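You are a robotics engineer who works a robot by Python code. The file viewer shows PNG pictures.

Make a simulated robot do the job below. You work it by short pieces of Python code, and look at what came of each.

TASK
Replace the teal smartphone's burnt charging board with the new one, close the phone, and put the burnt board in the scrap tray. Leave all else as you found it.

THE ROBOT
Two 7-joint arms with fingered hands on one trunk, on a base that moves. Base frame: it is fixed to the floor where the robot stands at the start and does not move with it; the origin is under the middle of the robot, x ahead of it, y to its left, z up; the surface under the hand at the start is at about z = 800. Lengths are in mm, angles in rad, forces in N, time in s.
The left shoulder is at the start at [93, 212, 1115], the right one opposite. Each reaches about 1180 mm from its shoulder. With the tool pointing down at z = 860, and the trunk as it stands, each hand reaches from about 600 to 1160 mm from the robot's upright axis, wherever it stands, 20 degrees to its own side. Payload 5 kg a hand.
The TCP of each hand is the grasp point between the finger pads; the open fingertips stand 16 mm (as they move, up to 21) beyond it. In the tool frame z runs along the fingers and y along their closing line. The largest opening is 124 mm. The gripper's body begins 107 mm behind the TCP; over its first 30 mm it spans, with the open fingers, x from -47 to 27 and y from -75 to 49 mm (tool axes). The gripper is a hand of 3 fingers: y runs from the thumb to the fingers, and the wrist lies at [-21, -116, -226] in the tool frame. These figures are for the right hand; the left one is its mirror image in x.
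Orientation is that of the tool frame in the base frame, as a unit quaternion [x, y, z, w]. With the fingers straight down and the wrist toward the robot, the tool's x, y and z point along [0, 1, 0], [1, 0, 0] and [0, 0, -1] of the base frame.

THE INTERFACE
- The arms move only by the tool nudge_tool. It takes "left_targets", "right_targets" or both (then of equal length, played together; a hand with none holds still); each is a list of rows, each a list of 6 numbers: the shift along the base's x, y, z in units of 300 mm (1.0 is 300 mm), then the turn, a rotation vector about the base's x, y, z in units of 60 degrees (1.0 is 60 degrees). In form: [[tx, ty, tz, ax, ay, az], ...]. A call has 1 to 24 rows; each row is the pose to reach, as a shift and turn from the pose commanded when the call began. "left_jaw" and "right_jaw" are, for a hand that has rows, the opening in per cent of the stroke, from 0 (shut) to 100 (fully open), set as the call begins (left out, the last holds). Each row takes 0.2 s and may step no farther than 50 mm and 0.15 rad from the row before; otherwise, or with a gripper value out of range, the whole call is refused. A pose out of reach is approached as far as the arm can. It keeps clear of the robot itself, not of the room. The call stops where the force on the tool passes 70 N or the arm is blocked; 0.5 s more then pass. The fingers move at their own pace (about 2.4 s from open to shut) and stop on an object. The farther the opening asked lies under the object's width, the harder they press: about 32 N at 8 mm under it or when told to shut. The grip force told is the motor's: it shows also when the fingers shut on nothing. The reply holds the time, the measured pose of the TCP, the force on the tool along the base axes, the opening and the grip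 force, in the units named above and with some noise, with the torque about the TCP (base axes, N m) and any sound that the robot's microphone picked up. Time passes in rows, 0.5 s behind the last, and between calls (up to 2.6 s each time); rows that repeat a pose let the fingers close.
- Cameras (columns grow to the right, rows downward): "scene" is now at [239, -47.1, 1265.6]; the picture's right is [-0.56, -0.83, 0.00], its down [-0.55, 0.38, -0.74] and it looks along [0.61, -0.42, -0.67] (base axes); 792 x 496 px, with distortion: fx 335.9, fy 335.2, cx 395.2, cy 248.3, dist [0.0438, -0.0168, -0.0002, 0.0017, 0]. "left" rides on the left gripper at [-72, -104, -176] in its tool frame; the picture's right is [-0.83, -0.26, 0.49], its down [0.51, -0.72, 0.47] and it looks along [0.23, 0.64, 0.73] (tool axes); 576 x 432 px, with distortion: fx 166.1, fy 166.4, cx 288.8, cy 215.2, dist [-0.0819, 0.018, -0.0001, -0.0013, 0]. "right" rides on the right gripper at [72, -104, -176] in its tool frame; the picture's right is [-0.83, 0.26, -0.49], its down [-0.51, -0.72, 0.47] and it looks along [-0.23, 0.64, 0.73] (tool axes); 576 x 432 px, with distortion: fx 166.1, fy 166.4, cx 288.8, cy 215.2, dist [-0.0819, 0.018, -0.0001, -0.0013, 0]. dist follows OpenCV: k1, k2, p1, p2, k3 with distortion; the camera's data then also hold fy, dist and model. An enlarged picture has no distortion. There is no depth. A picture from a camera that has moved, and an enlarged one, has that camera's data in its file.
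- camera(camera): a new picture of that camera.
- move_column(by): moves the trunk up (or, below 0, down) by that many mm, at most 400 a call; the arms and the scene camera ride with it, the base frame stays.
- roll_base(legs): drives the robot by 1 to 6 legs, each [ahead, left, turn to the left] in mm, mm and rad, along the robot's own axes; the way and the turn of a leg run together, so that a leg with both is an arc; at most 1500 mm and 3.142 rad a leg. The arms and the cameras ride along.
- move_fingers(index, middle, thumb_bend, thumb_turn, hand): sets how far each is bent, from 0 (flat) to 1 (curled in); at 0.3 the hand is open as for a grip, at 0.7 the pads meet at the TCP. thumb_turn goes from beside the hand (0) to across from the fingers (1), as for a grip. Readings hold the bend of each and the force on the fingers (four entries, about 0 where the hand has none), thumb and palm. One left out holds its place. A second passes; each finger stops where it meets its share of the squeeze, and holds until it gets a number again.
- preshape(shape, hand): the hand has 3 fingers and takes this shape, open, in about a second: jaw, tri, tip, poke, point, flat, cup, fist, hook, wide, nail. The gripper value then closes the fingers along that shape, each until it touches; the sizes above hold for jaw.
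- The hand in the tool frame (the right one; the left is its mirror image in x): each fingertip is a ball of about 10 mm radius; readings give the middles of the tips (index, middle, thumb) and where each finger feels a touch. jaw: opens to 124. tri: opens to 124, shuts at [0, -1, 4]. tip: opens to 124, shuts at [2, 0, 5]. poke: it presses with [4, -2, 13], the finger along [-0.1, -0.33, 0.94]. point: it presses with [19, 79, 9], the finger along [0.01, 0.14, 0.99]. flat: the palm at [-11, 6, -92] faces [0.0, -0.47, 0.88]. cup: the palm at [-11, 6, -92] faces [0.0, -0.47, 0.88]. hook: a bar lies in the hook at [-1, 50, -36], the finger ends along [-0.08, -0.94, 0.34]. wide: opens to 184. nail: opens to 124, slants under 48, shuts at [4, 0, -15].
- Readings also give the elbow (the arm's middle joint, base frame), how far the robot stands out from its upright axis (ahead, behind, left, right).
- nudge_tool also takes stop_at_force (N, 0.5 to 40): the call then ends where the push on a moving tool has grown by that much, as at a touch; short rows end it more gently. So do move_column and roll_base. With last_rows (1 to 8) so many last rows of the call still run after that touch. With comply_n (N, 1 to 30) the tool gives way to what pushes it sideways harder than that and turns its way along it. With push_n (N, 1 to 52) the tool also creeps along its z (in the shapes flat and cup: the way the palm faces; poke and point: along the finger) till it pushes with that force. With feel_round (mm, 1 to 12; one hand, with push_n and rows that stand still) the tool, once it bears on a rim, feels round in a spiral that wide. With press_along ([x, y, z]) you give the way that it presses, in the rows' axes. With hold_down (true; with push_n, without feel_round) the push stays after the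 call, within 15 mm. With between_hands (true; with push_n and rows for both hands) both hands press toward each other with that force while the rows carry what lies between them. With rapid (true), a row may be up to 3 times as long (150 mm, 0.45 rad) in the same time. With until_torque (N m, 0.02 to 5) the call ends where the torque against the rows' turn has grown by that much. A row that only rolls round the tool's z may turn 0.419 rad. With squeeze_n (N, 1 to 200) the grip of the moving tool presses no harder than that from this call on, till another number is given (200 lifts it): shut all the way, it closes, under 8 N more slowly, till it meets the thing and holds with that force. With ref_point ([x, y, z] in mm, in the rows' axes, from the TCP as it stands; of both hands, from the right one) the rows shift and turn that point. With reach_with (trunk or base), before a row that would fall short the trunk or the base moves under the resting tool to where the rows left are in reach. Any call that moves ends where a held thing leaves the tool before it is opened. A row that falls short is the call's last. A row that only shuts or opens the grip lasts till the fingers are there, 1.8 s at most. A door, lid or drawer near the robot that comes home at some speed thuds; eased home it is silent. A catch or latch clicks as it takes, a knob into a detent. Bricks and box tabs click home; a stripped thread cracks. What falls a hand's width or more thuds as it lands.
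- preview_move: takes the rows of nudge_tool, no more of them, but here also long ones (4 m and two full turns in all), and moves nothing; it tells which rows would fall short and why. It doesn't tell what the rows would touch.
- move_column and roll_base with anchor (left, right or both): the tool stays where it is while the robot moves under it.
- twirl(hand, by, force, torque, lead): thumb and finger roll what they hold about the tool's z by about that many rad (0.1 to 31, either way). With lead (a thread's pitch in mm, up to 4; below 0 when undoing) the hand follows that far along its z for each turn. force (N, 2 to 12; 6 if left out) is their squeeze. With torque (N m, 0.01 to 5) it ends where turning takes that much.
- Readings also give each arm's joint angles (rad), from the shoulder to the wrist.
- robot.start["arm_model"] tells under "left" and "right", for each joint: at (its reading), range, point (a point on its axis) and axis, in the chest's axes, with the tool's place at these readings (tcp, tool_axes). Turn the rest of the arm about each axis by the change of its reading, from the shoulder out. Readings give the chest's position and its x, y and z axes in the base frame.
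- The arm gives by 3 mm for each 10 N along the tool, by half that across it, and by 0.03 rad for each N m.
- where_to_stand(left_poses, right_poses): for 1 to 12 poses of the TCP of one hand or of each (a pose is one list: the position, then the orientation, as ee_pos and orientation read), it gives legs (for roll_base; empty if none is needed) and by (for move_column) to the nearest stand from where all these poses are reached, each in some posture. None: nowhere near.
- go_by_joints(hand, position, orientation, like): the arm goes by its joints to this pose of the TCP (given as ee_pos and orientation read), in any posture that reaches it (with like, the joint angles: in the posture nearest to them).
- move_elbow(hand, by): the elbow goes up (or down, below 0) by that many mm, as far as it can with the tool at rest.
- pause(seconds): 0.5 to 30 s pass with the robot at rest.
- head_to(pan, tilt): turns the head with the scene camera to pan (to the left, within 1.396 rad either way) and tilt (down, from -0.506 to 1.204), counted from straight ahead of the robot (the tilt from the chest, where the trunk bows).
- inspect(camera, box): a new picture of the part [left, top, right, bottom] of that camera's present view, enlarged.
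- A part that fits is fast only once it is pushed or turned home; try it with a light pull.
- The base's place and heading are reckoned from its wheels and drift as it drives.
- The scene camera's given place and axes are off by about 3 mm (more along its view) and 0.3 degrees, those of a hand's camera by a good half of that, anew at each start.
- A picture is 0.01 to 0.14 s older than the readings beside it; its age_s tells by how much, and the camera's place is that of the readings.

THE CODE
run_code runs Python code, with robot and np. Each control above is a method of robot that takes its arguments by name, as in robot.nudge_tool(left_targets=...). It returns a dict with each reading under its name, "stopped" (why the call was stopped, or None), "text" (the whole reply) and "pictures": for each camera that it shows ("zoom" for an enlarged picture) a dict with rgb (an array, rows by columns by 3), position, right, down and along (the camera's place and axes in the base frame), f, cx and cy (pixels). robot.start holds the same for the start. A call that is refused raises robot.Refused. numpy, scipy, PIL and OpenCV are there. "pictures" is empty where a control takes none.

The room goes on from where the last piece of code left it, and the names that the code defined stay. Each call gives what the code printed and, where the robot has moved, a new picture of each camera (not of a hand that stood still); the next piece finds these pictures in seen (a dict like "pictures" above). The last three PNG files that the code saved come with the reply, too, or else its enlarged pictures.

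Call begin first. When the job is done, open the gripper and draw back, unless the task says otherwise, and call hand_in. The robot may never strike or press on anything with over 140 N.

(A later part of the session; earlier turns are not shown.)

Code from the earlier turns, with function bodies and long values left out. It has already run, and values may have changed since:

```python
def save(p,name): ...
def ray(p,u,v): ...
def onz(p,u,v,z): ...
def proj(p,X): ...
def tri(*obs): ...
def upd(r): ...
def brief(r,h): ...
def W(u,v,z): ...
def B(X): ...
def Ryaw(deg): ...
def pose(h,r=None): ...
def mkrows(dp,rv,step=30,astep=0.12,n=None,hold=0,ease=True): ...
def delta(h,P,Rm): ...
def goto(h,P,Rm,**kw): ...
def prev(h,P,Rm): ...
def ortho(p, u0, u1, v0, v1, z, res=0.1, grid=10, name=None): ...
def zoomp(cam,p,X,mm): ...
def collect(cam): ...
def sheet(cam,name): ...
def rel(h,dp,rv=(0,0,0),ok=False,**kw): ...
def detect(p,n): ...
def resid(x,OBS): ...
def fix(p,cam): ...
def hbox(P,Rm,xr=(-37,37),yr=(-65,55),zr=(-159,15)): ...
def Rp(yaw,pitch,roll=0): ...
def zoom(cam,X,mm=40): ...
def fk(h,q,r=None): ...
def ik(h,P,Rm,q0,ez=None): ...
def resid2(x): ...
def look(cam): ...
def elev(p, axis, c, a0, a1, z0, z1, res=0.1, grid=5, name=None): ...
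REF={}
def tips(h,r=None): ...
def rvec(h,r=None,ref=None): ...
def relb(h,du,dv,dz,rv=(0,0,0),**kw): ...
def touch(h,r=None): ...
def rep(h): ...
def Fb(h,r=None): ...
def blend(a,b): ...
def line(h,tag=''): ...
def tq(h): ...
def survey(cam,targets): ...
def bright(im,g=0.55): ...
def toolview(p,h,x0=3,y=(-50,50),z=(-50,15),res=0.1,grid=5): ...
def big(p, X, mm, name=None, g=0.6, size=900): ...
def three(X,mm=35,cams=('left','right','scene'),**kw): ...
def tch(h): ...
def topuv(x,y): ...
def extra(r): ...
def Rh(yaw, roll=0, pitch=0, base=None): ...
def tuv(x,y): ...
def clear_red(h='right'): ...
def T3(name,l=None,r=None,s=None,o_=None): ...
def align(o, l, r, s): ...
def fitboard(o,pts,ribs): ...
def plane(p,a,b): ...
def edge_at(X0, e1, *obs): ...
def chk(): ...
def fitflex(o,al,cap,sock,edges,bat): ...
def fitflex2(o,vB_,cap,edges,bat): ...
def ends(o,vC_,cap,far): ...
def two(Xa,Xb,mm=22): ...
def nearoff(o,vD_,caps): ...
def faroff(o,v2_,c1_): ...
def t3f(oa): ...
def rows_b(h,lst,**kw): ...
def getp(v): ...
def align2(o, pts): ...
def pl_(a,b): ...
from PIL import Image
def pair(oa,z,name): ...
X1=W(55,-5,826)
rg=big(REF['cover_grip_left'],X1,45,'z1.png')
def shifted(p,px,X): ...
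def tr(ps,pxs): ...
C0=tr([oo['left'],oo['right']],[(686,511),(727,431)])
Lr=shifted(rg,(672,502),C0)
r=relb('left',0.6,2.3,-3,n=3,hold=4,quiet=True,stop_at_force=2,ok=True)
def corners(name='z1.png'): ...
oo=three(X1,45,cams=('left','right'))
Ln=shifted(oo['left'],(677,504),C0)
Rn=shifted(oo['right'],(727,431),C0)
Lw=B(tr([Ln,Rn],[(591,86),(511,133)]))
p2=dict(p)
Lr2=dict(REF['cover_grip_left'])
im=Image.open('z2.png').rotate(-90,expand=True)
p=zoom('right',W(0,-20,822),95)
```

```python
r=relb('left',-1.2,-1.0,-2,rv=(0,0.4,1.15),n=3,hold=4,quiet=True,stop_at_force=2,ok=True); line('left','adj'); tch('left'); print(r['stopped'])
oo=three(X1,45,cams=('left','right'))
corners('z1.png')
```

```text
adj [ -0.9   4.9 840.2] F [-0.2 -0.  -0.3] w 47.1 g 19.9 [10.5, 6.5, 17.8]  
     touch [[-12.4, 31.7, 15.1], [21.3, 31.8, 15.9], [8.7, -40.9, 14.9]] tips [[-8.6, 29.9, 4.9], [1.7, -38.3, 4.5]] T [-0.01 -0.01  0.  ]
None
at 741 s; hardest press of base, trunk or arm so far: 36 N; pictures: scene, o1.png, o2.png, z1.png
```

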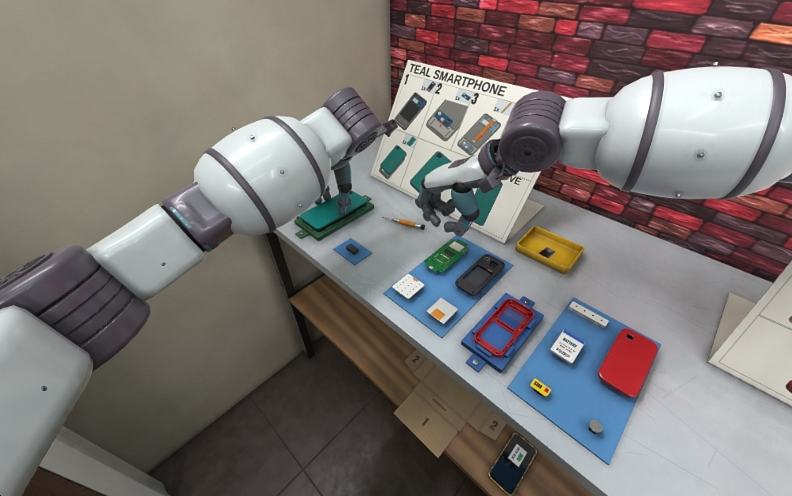

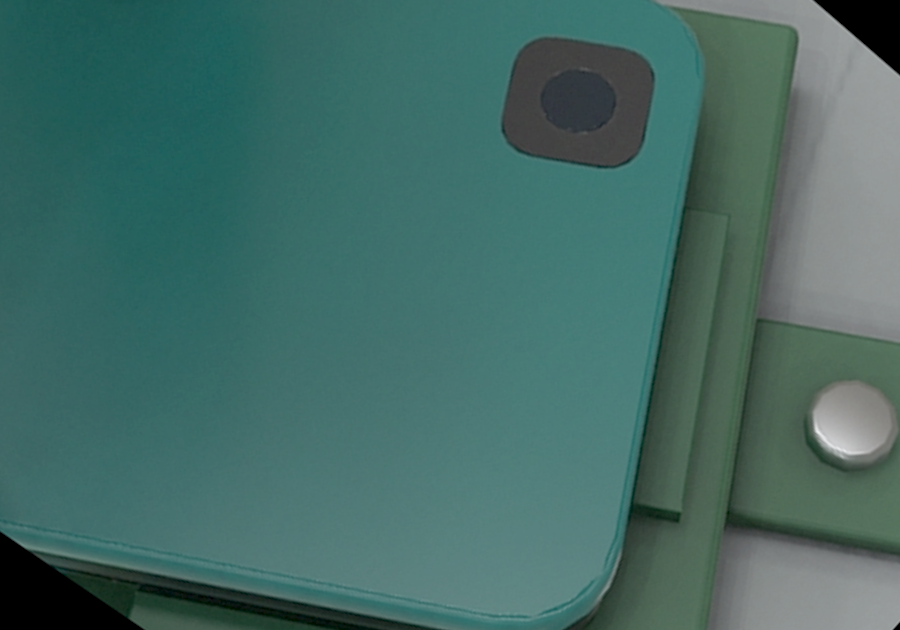

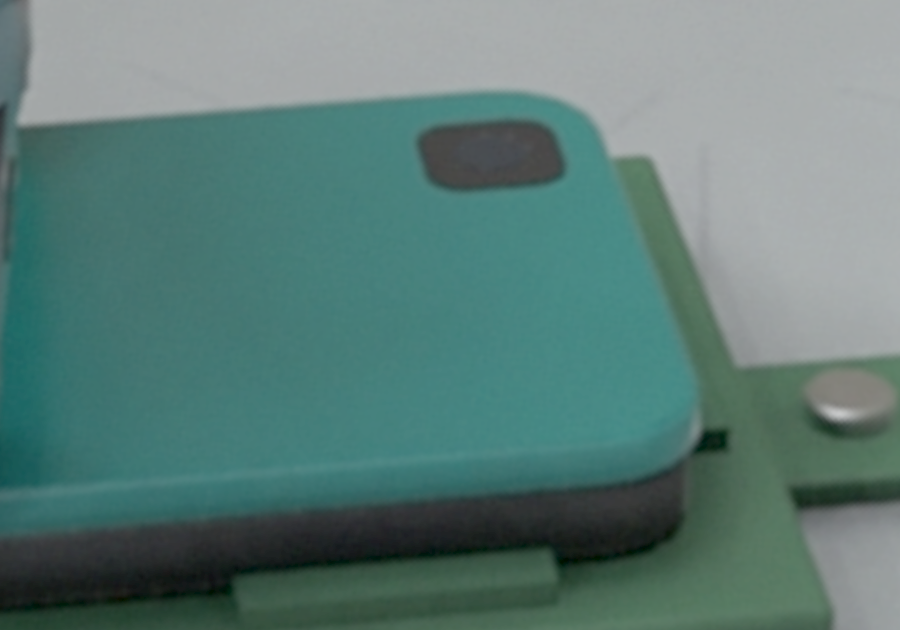

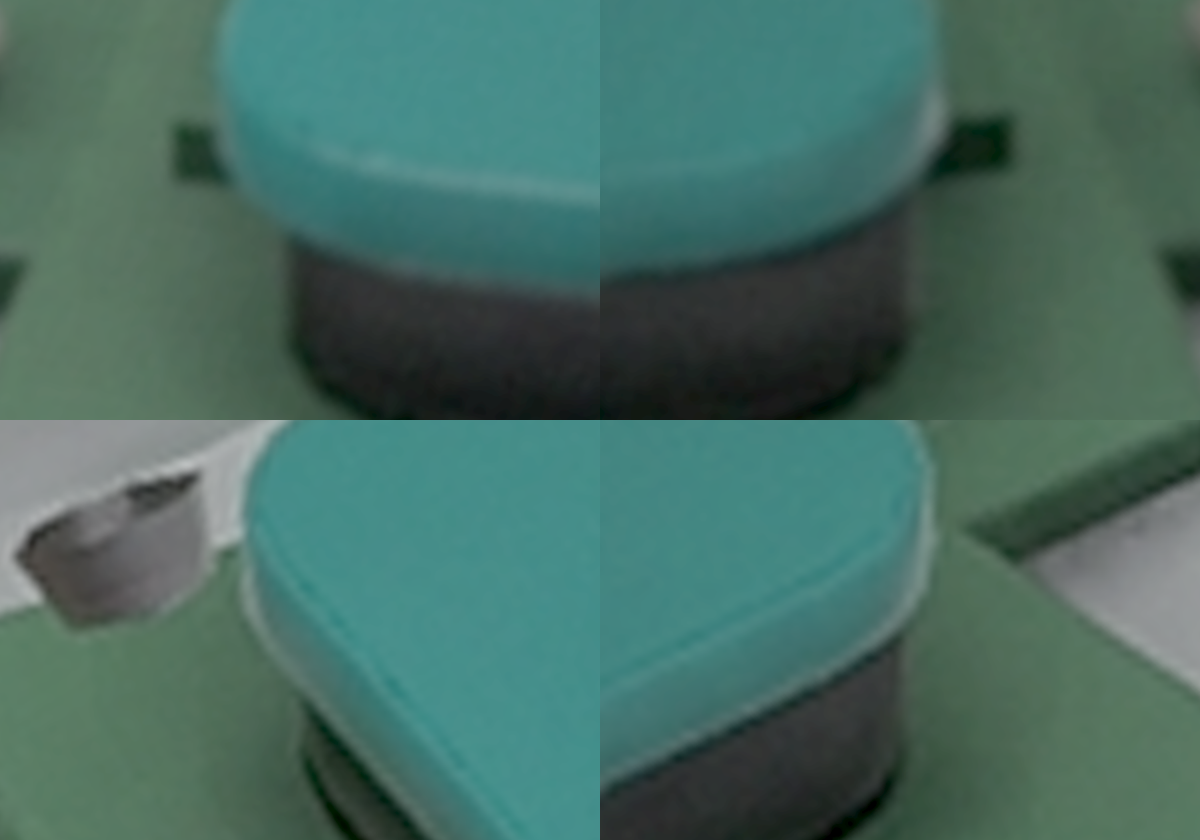

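```python
Ln=shifted(oo['left'],(680,513),C0); Rn=shifted(oo['right'],(727,431),C0)
Lw=B(tr([Ln,Rn],[(578,101),(491,154)])); print('lens before',Lw)
r=relb('left',0.8,0,0,n=2,hold=4,quiet=True,ok=True); line('left','adj'); tch('left')
p=zoom('left',W(0,-20,826),100)
ortho(p,-90,90,-55,-15,816.3,res=0.15,grid=10,name='a.png')
im=Image.open('a.png').rotate(-90,expand=True)
p=zoom('right',W(0,-20,822),95); q=big(p,W(0,-25,822),90,None,size=1200); b=Image.fromarray(np.array(q['rgb']).astype('uint8')).crop((0,300,1200,600))
c=Image.new('RGB',(1200,im.height+300)); c.paste(im,(0,0)); c.paste(b,(0,im.height))
oo=three(X1,45,cams=('left',))
c.save('z2.png'); corners('z1.png')
```

```text
lens before [ 63.37  19.41 830.55]
adj [  0.7   4.6 840.3] F [-0.1 -0.2 -0.2] w 47.1 g 20.0 [10.5, 6.4, 17.8]  
     touch [[-12.4, 32.3, 16.3], [20.9, 31.7, 15.9], [9.4, -41.0, 15.4]] tips [[-8.6, 29.9, 4.9], [1.7, -38.3, 4.5]] T [-0.03 -0.01  0.02]
at 742 s; hardest press of base, trunk or arm so far: 36 N; pictures: scene, o1.png, z2.png, z1.png
```

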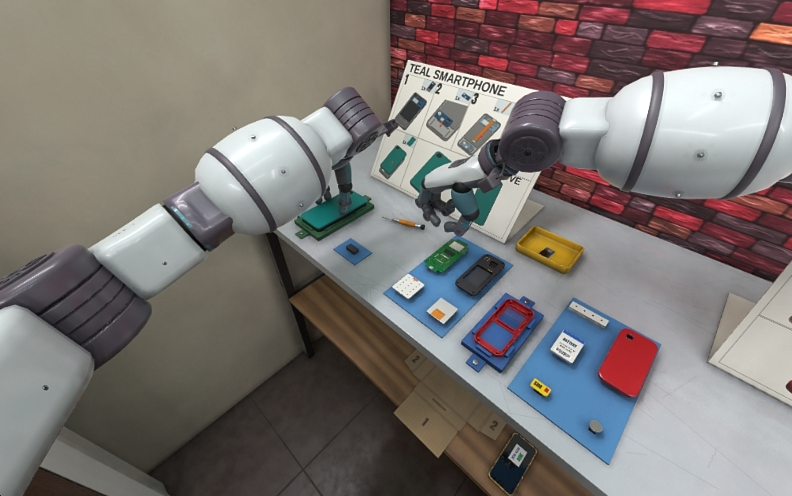

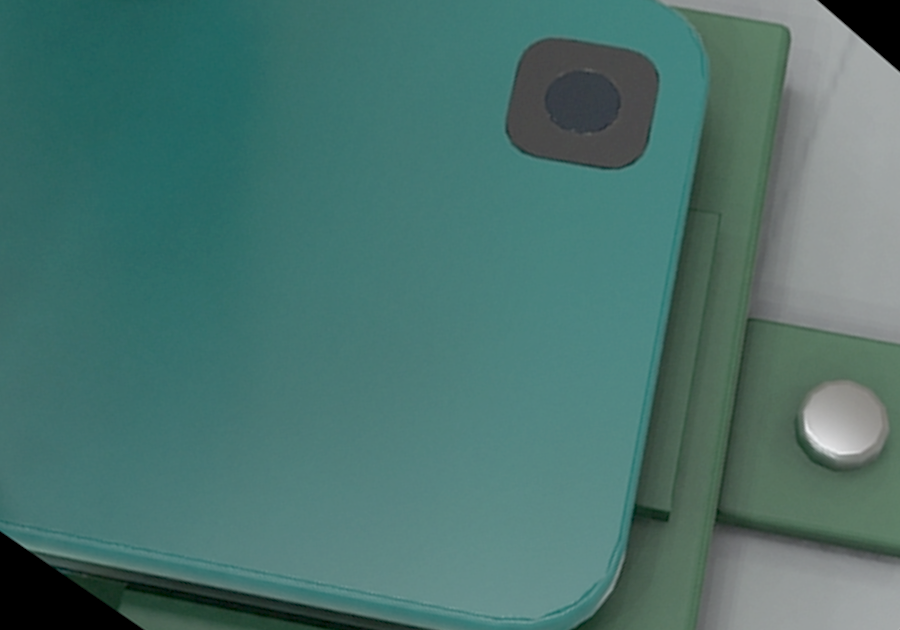

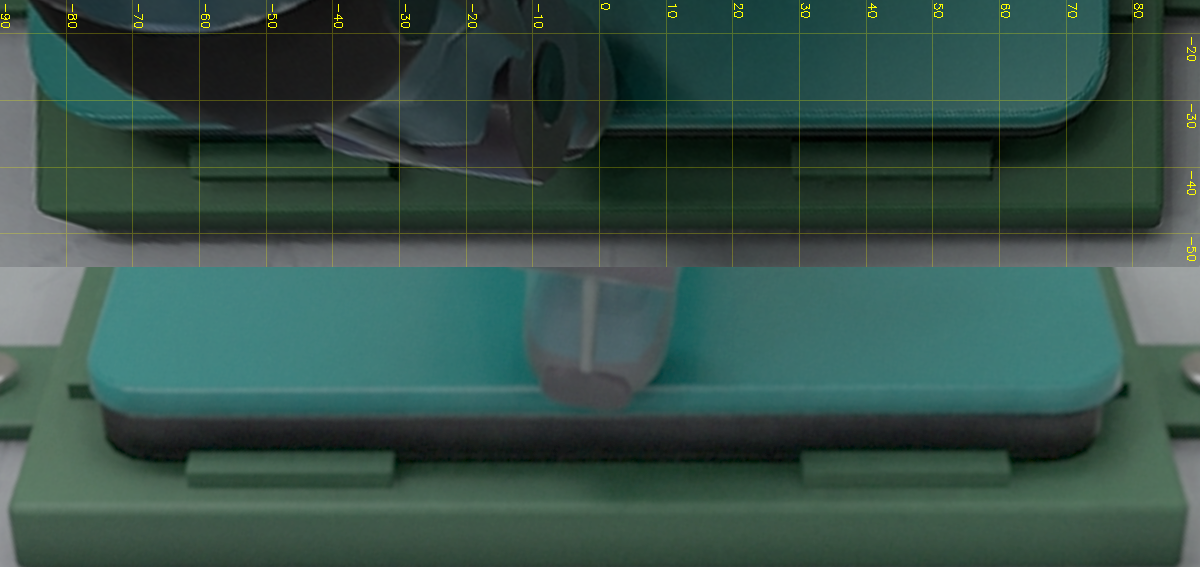

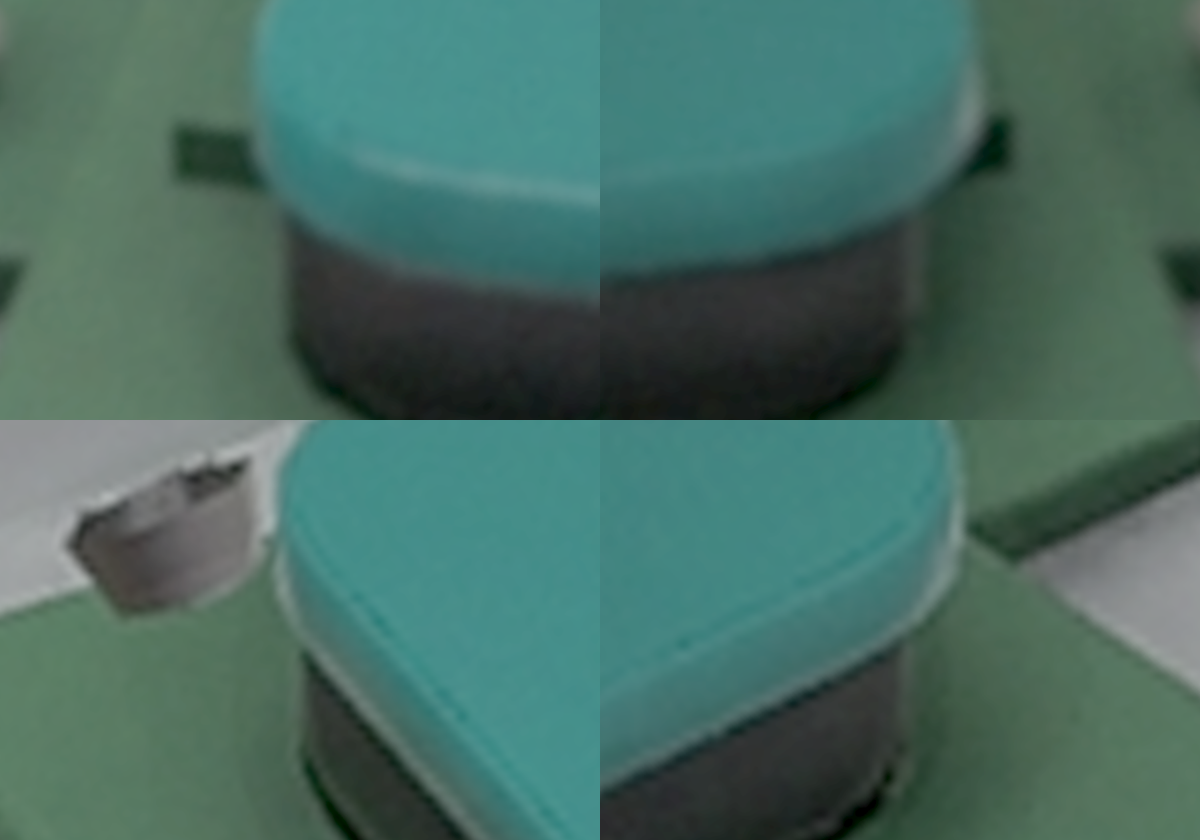

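```python
r=relb('left',-0.4,0,-0.7,n=1,hold=3,quiet=True,ok=True); line('left','adj')
tot=0.7
for i in range(8):
    r=relb('left',0,0,-0.8,n=1,hold=2,quiet=True,ok=True); tot+=0.8; line('left','d%.1f'%tot)
    if r['stopped'] or 'heard' in r['text'] or r['left_wrist_force'][2]>2.5: break
tch('left')
p=zoom('right',W(0,-20,822),95); big(p,W(0,-25,822),90,'z2.png',size=1200); corners('z1.png')
```

```text
adj [  0.3   5.8 839.2] F [-0.2 -0.2  0.1] w 47.1 g 20.0 [10.5, 6.5, 17.9]  
d1.5 [  0.3   5.7 838.8] F [-0.1 -0.3  0.9] w 47.1 g 20.0 [10.5, 6.7, 18.0]  
d2.3 [  1.8   5.3 838.4] F [0.1 0.4 0.2] w 47.1 g 20.2 [10.5, 6.7, 18.1]  
d3.1 [  1.8   5.3 838.7] F [-0.3 -0.1  0.2] w 47.1 g 19.6 [10.5, 6.6, 18.1]  
d3.9 [  0.3   4.7 836.9] F [-0.   0.1 -0.8] w 47.1 g 19.7 [10.5, 6.6, 18.0]  
d4.7 [  1.4   5.3 835.7] F [0.1 0.2 0.5] w 47.1 g 19.7 [10.4, 6.7, 18.1]  
d5.5 [  1.3   5.4 835.3] F [-0.2 -0.2  1.3] w 47.1 g 20.1 [10.5, 6.8, 18.0]  
d6.3 [  1.2   5.3 835.2] F [0.1 0.4 3.9] w 47.4 g 19.8 [10.6, 6.9, 18.1]  
     touch [[-13.1, 32.1, 15.7], [21.6, 32.5, 15.8], [9.2, -41.4, 15.1]] tips [[-9.3, 29.9, 4.7], [1.7, -38.3, 4.5]] T [0.06 0.08 0.05]
at 748 s; hardest press of base, trunk or arm so far: 36 N; pictures: scene, left, z2.png, z1.png
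```

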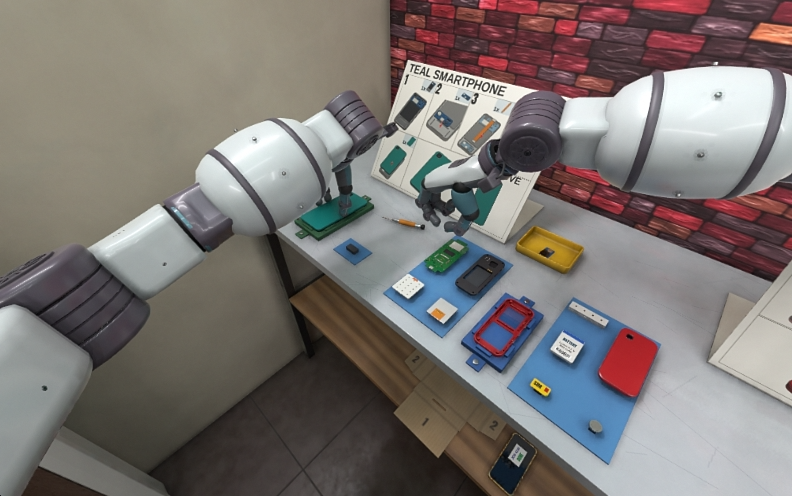

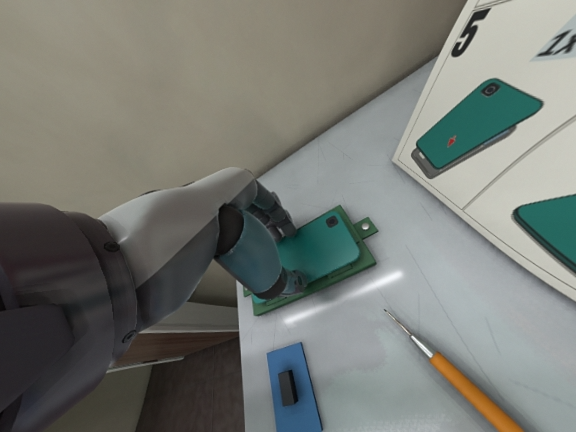

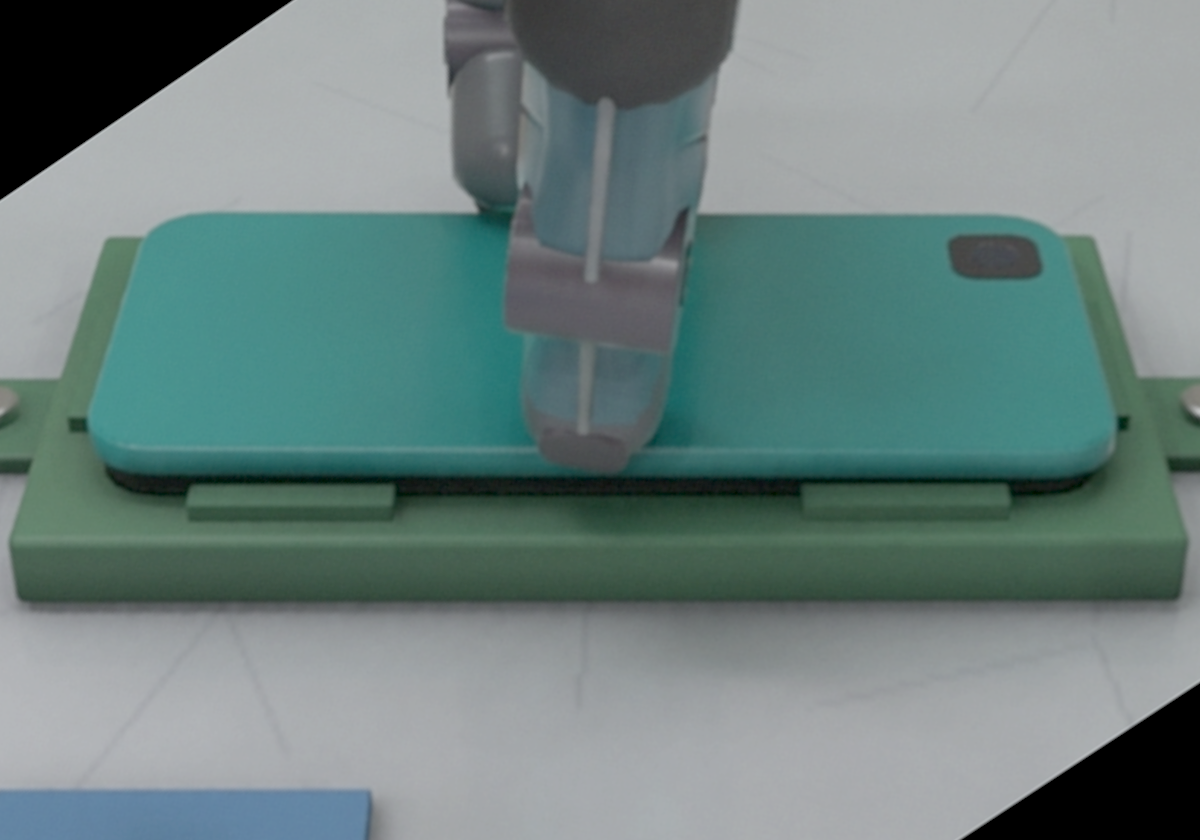

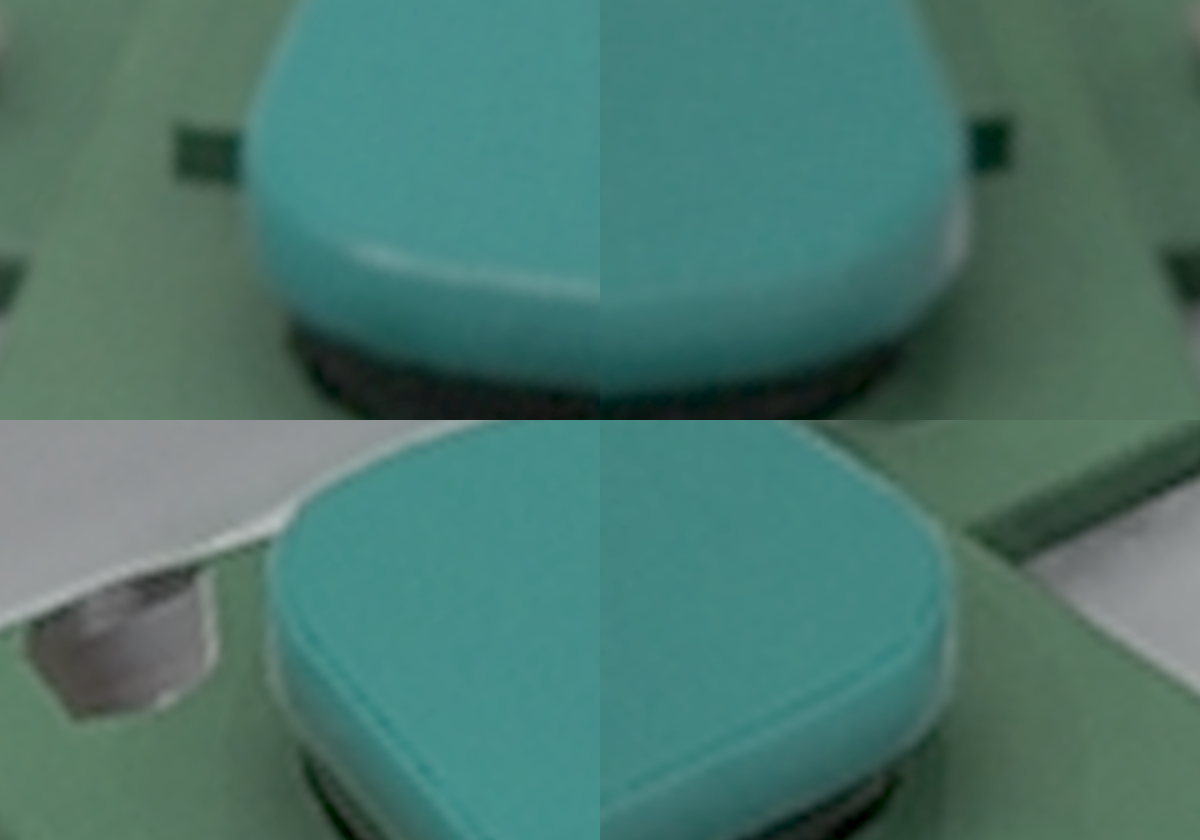

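```python
for i in range(6):
    r=relb('left',0,0,-0.8,n=1,hold=3,quiet=True,ok=True); tot+=0.8; line('left','d%.1f'%tot)
    if r['stopped'] or 'heard' in r['text'] or r['left_wrist_force'][2]>13: break
tch('left'); print(r['stopped'])
p=zoom('right',W(0,-20,822),95); big(p,W(0,-25,822),90,'z2.png',size=1200); corners('z1.png')
```

```text
d7.1 [  1.2   5.3 835.2] F [0.4 0.1 4. ] w 47.4 g 20.2 [10.6, 6.9, 18.0]  
d7.9 [  1.2   5.3 835.2] F [0.1 0.3 3.5] w 47.4 g 20.0 [10.6, 6.8, 18.0]  
d8.7 [  0.8   3.6 835.3] F [1.2 1.  5.6] w 47.4 g 20.1 [10.8, 7.3, 17.9]  
d9.5 [  0.8   3.6 835.2] F [0.2 0.6 6.9] w 47.4 g 20.3 [10.8, 7.1, 18.1]  
d10.3 [  0.8   3.6 835.2] F [-0.1  0.9  8.9] w 47.5 g 20.0 [10.9, 7.1, 18.4]  
d11.1 [  0.8   3.6 835.2] F [ 0.5  0.9 10.1] w 47.5 g 19.7 [10.9, 7.0, 18.4]  
     touch [[-13.1, 31.9, 16.4], [21.2, 32.6, 15.7], [9.6, -40.9, 14.8]] tips [[-9.7, 31.4, 4.9], [1.8, -37.9, 3.1]] T [0.01 0.06 0.05]
None
at 754 s; hardest press of base, trunk or arm so far: 36 N; pictures: scene, z2.png, z1.png
```

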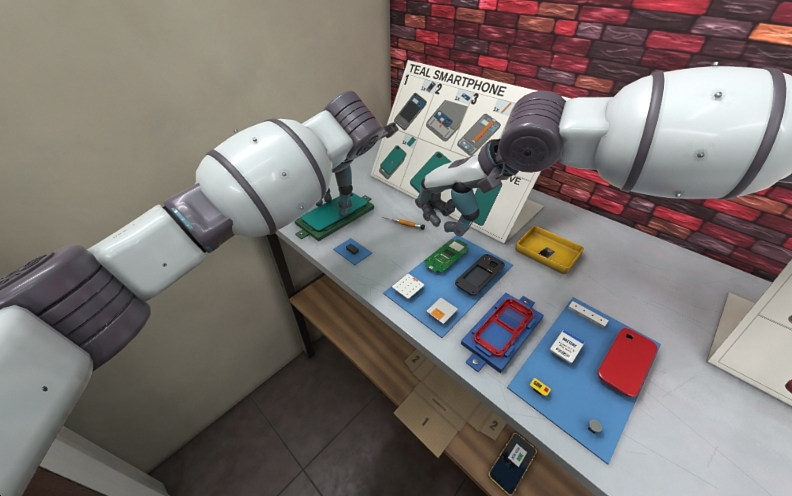

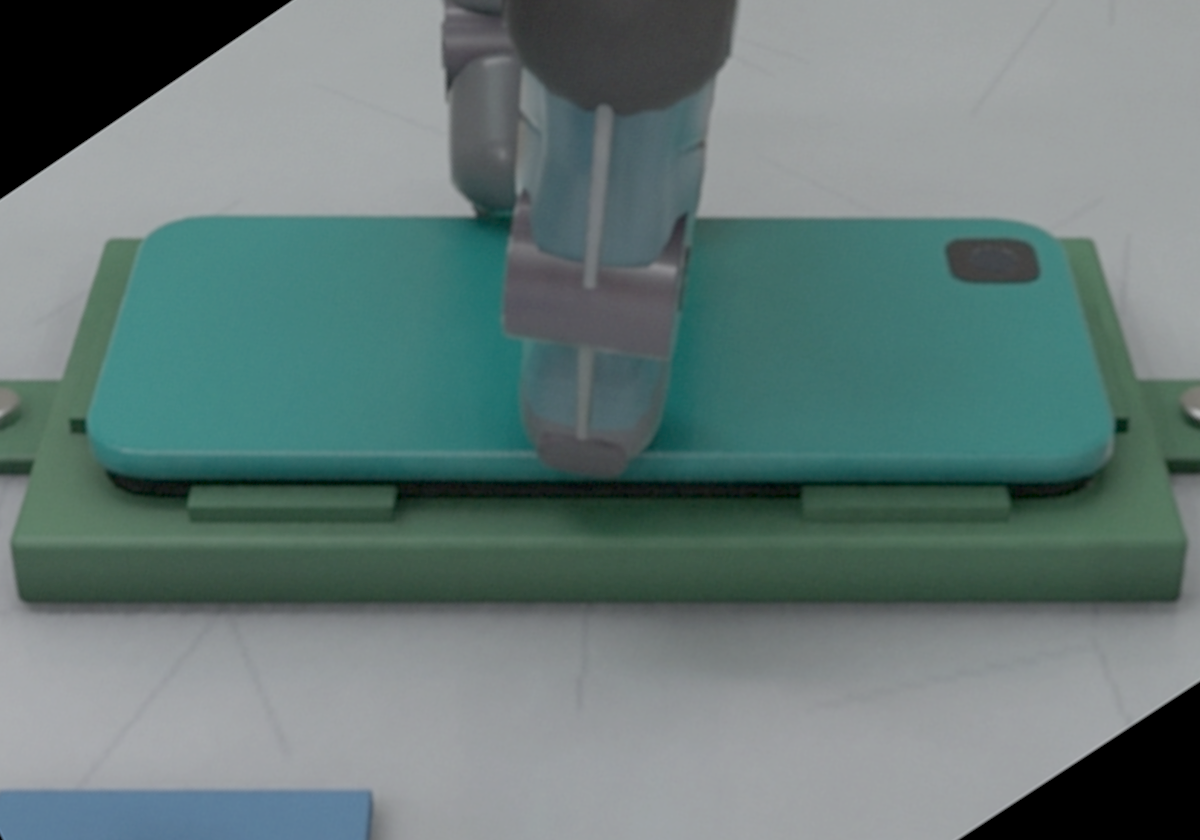

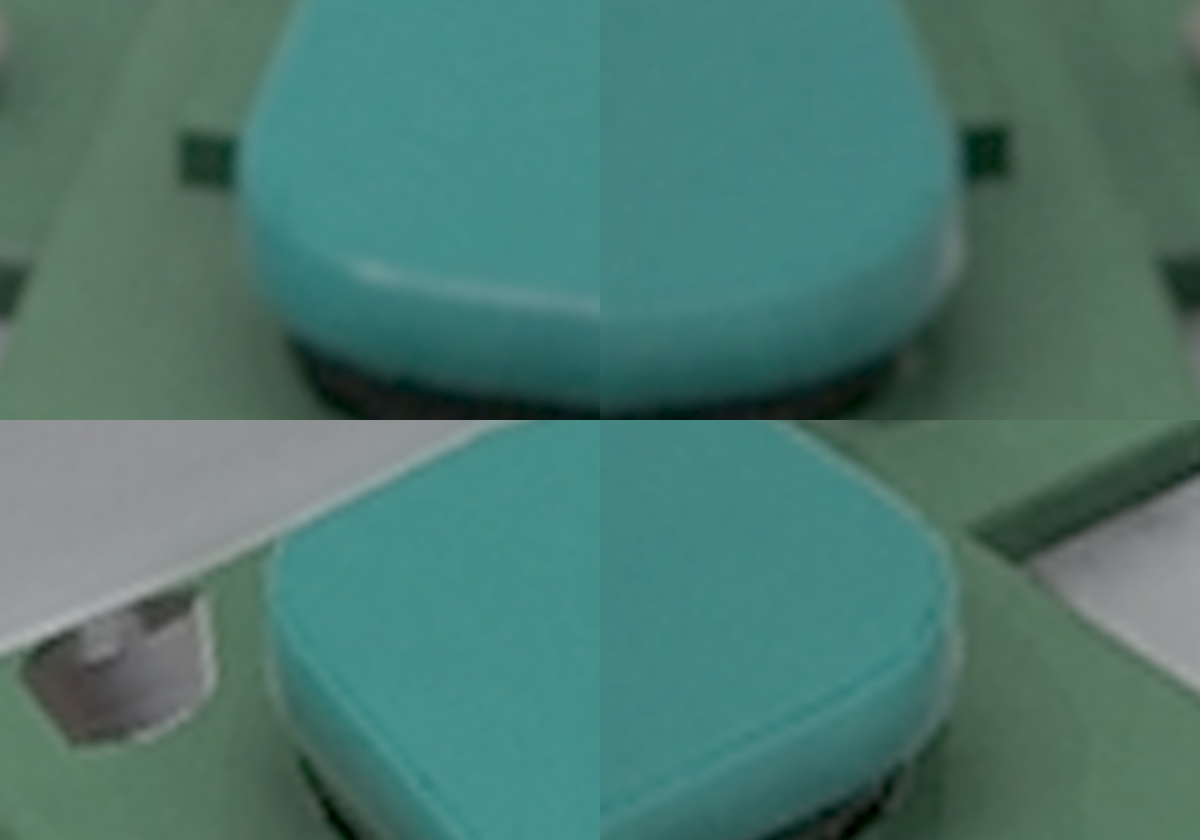

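```python
oo=three(X1,45,cams=('left','right'))
a=big(REF['closed_scene'],W(0,0,815),95,None,size=1200); p=zoom('scene',W(0,0,815),100); b=big(p,W(0,0,815),95,None,size=1200)
c=Image.new('RGB',(1200,1200)); c.paste(Image.fromarray(np.array(a['rgb']).astype('uint8')).crop((0,150,1200,750)),(0,0)); c.paste(Image.fromarray(np.array(b['rgb']).astype('uint8')).crop((0,150,1200,750)),(0,600)); c.save('z1.png')
```

```text
at 754 s; hardest press of base, trunk or arm so far: 36 N; pictures: o1.png, o2.png, z1.png
```

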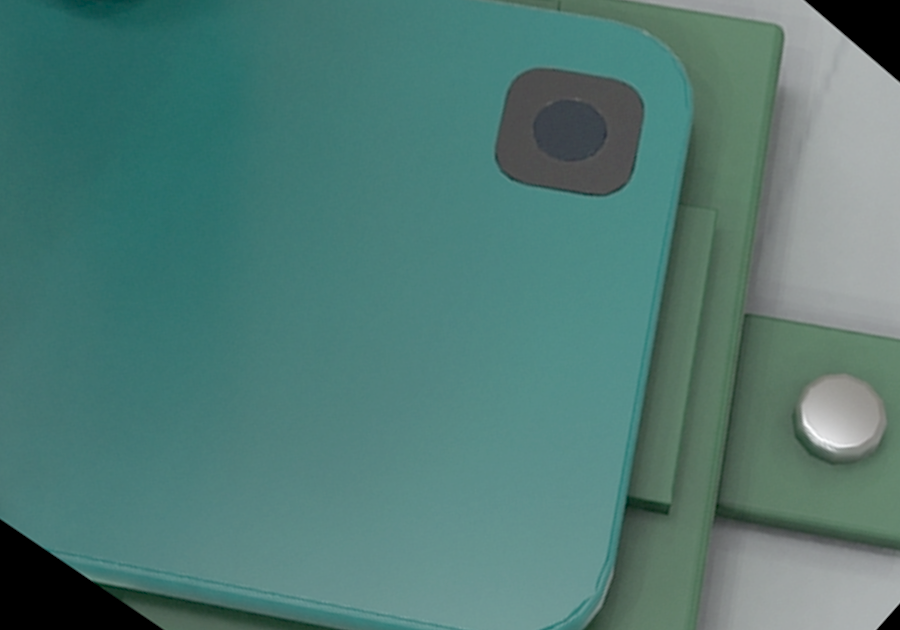

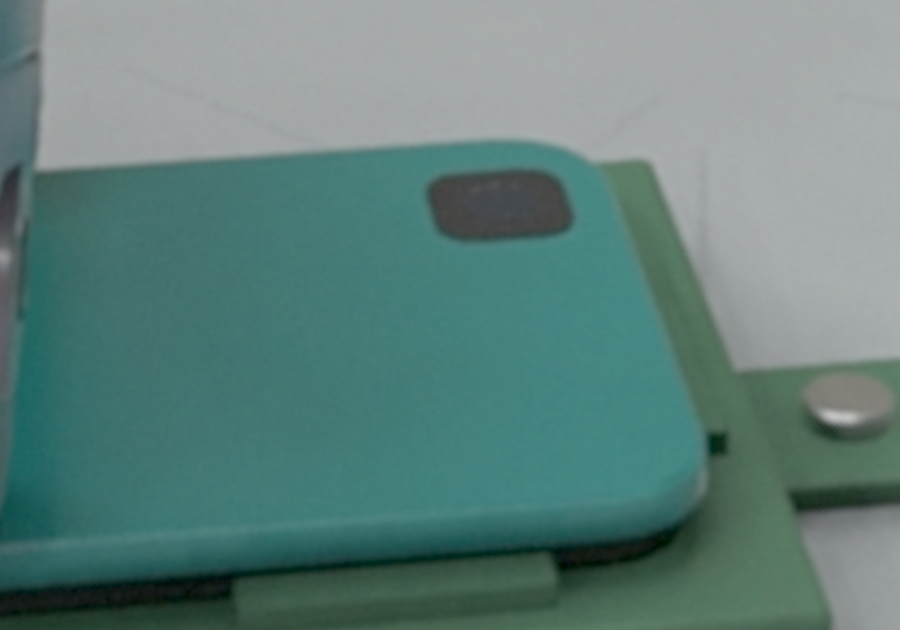

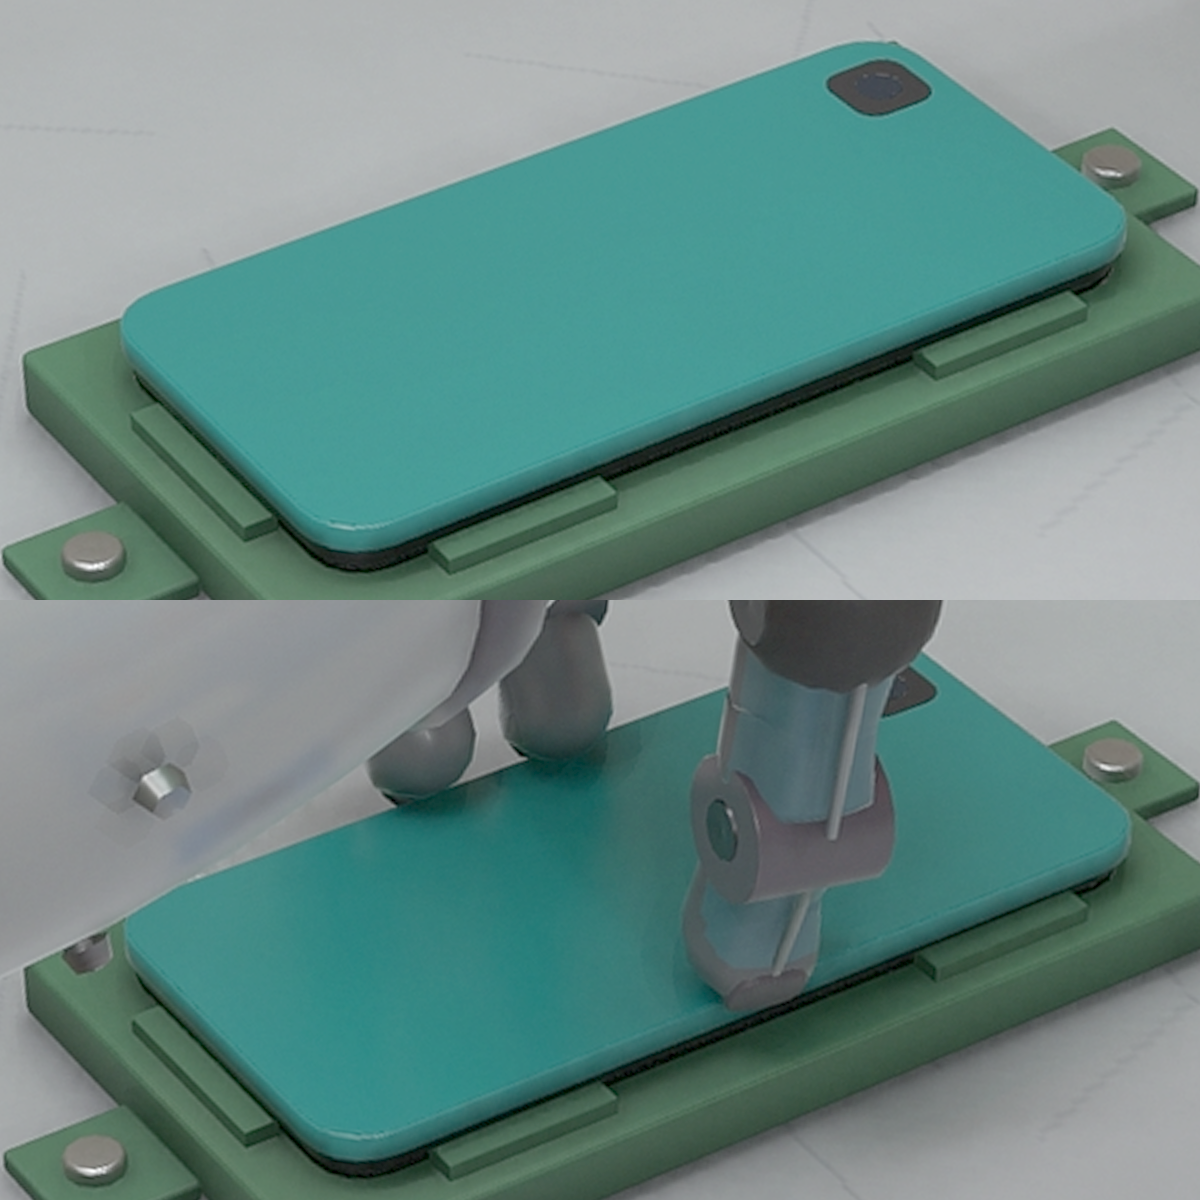

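```python
for i in range(8):
    r=relb('left',0,0,-1.0,n=1,hold=3,quiet=True,ok=True); tot+=1.0; line('left','d%.1f'%tot)
    if r['stopped'] or 'heard' in r['text'] or r['left_wrist_force'][2]>21: break
tch('left'); print(r['stopped']); print(r['text'][:600])
p=zoom('right',W(0,-20,822),95); big(p,W(0,-25,822),90,'z2.png',size=1200)
```

```text
d12.1 [  0.8   3.8 835.2] F [ 0.8  0.8 12.3] w 47.5 g 19.9 [11.3, 7.0, 18.9] ['heard: snap'] 
     touch [[-13.1, 32.0, 15.7], [21.1, 33.1, 16.2], [9.2, -40.7, 15.2]] tips [[-9.7, 31.4, 4.9], [1.8, -37.9, 3.1]] T [0.03 0.04 0.02]
None
time: 754.4
left_ee_pos: [810.0, -100.7, 835.2]
left_orientation: [0.476, 0.879, 0.008, 0.0]
left_wrist_force: [1.2, 0.0, 12.1]
left_mean force: [1.09, -0.21, 12.28]
left_ft_torque: [0.05, 0.0, 0.02]
left_gripper_width: 47.5
left_grasp_force: 19.9
left_shape: jaw
left_bend: [0.57, 0.54, 0.56, 1.0]
left_finger forces: [11.3, 7.0, 0.0, 0.0, 18.9, 0.1]
left_fingertips: [[-9.7, 31.4, 4.9], [14.7, 34.2, 4.1], [1.8, -37.9, 3.1]]
left_touch: [[-13.1, 32.0, 15.7], [21.1, 33.1, 16.2], [9.2, -40.7, 15.2]]
left_joint angles: [1.829, 0.194, -1.222, 1.302, 0.513, -1.731, 1.48]
left_elbow: [444.0, 205.9, 99
at 754 s; hardest press of base, trunk or arm so far: 36 N; pictures: scene, z2.png
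```

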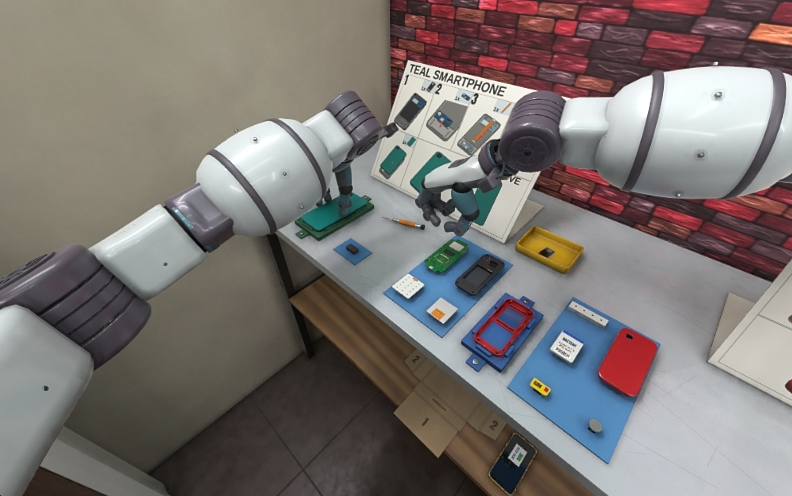

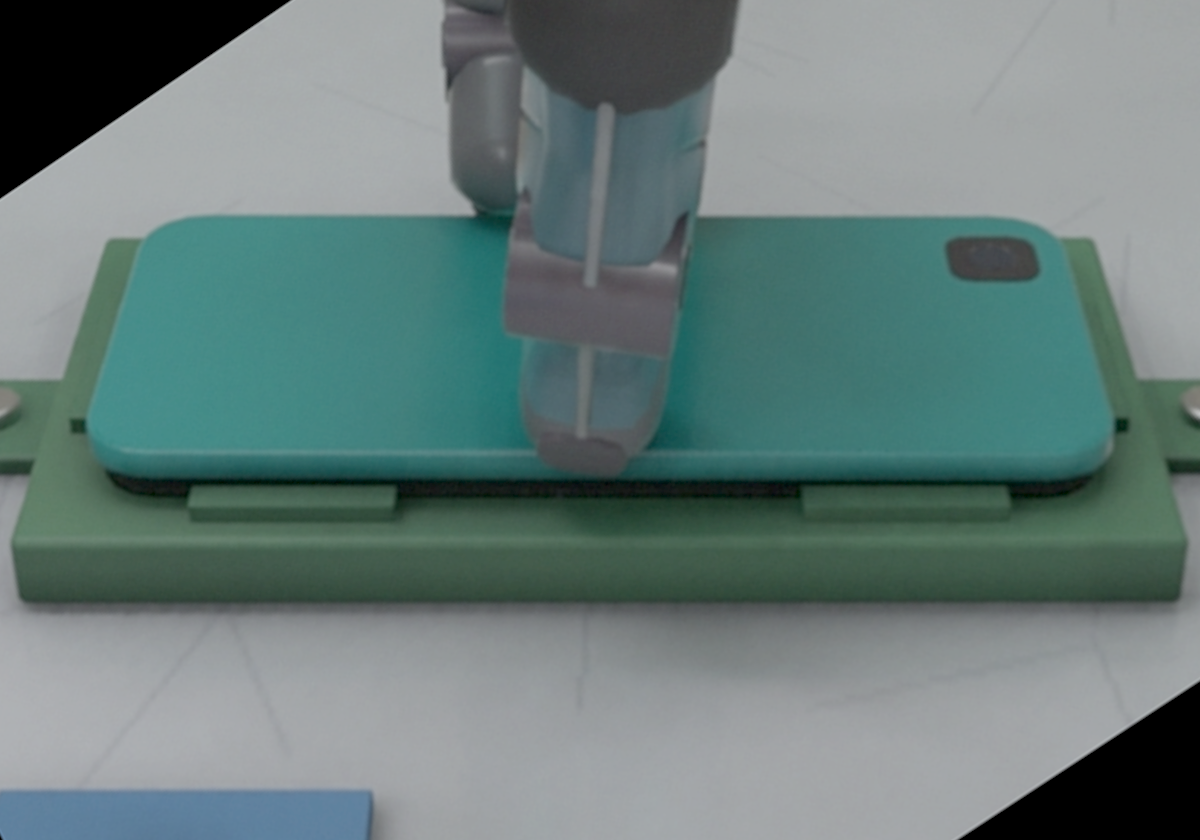

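```python
r=relb('left',0,0,4.5,n=4,hold=3,quiet=True,ok=True); line('left','ease'); up=4.5
for i in range(8):
    r=relb('left',0,0,0.7,n=1,hold=4,quiet=True,ok=True); up+=0.7; line('left','u%.1f'%up)
    fz=r['left_mean force'][2] if r.get('left_mean force') is not None else r['left_wrist_force'][2]
    if r['stopped'] or 'heard' in r['text'] or fz<-1.0 or r['left_ee_pos'][2]>837.3: break
print(r['stopped'],fz)
p=zoom('right',W(0,-20,822),95); big(p,W(0,-25,822),90,'z2.png',size=1200)
```

```text
ease [  0.7   4.  835.4] F [ 1.  -0.5  5.2] w 47.1 g 19.6 [10.8, 6.2, 18.8]  
u5.2 [  0.7   4.1 835.7] F [0.8 0.5 4.4] w 47.1 g 19.8 [11.2, 6.7, 18.3]  
u5.9 [  0.7   4.1 835.7] F [0.6 0.9 4.4] w 47.1 g 19.1 [11.1, 6.6, 18.4]  
u6.6 [  0.7   4.1 835.7] F [0.4 0.7 4.3] w 47.1 g 20.1 [11.0, 6.5, 18.4]  
u7.3 [  0.7   4.1 835.7] F [0.6 0.4 2.5] w 47.1 g 20.3 [11.1, 6.5, 18.4]  
u8.0 [ -1.1   4.9 835.1] F [ 0.8 -0.5  0.6] w 47.1 g 20.1 [10.6, 5.9, 18.6]  
u8.7 [ -1.1   4.9 835.1] F [ 0.4 -0.4 -0. ] w 47.1 g 20.5 [10.7, 6.1, 18.4]  
u9.4 [ -1.    4.9 835.4] F [ 0.5 -0.5 -1.7] w 47.1 g 19.9 [10.6, 6.1, 18.2]  
None -1.7
at 764 s; hardest press of base, trunk or arm so far: 36 N; pictures: scene, z2.png
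```

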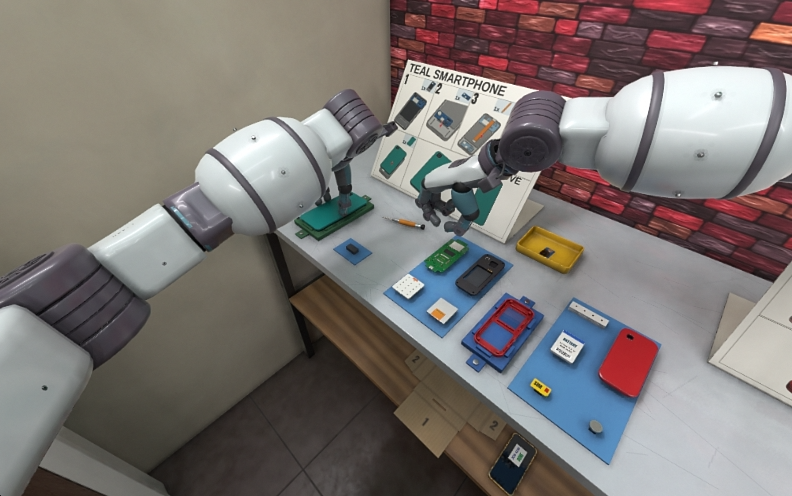

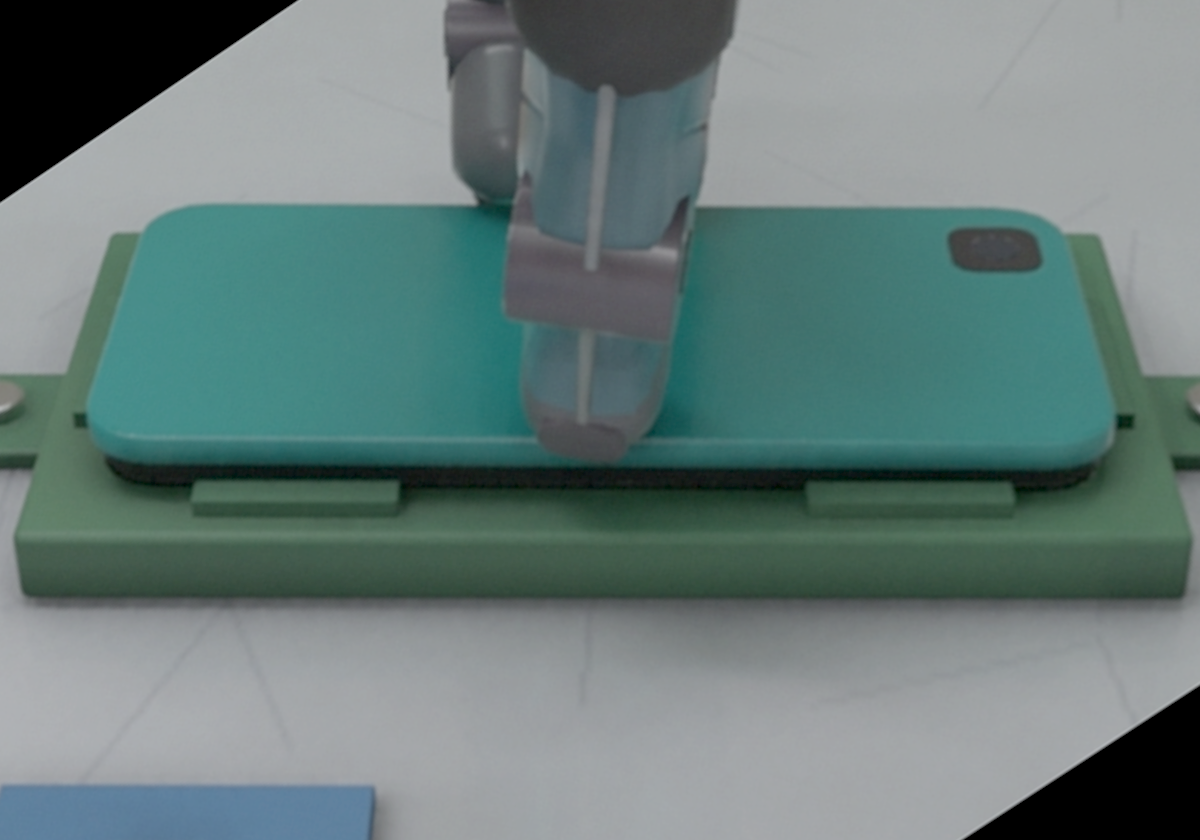

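```python
for i in range(5):
    r=relb('left',0,0,-0.8,n=1,hold=3,quiet=True,ok=True); line('left','dn%d'%i)
    if r['left_wrist_force'][2]>1.0: break
r=relb('left',0,0,0,n=1,hold=8,jaw=68,quiet=True,ok=True); line('left','open'); tch('left')
r=relb('left',0,0,6,n=3,hold=1,quiet=True,ok=True); line('left','up6'); tch('left')
r=relb('left',0,0,60,n=5,hold=3,quiet=True,ok=True); line('left','up')
p=zoom('right',W(0,-20,822),95); big(p,W(0,-25,822),90,'z2.png',size=1200)
a=big(REF['closed_scene'],W(0,0,815),95,None,size=1200); p=zoom('scene',W(0,0,815),100); b=big(p,W(0,0,815),95,None,size=1200)
c=Image.new('RGB',(1200,1200)); c.paste(Image.fromarray(np.array(a['rgb']).astype('uint8')).crop((0,150,1200,750)),(0,0)); c.paste(Image.fromarray(np.array(b['rgb']).astype('uint8')).crop((0,150,1200,750)),(0,600)); c.save('z1.png')
```

```text
dn0 [ -0.9   4.9 835.5] F [-0.  -0.3 -1.9] w 47.1 g 19.9 [10.6, 6.1, 18.1]  
dn1 [  1.8   4.5 836.2] F [-0.4 -0.  -0.4] w 47.1 g 20.4 [10.7, 6.2, 18.0]  
dn2 [  1.8   4.5 836.1] F [-0.1  0.1  1.9] w 47.1 g 20.3 [10.9, 6.3, 18.1]  
open [  1.    4.5 834.5] F [-0.2  0.1  0.6] w 83.8 g 0.0 [0.1, 0.0, 0.1]  
     touch None tips [[-9.2, 51.5, 4.2], [-0.2, -53.0, 4.4]] T [-0.03 -0.01  0.  ]
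up6 [ -0.6   5.3 841. ] F [ 0.6 -0.4  0.5] w 83.8 g 0.1 [0.0, 0.0, 0.0]  
     touch None tips [[-9.2, 51.5, 4.2], [-0.2, -53.0, 4.4]] T [-0.03  0.02 -0.01]
up [  0.9   2.9 902.5] F [-0.1  0.   0.3] w 83.8 g 0.0 [0.0, 0.0, 0.1]
at 772 s; hardest press of base, trunk or arm so far: 36 N; pictures: scene, left, z2.png, z1.png
```

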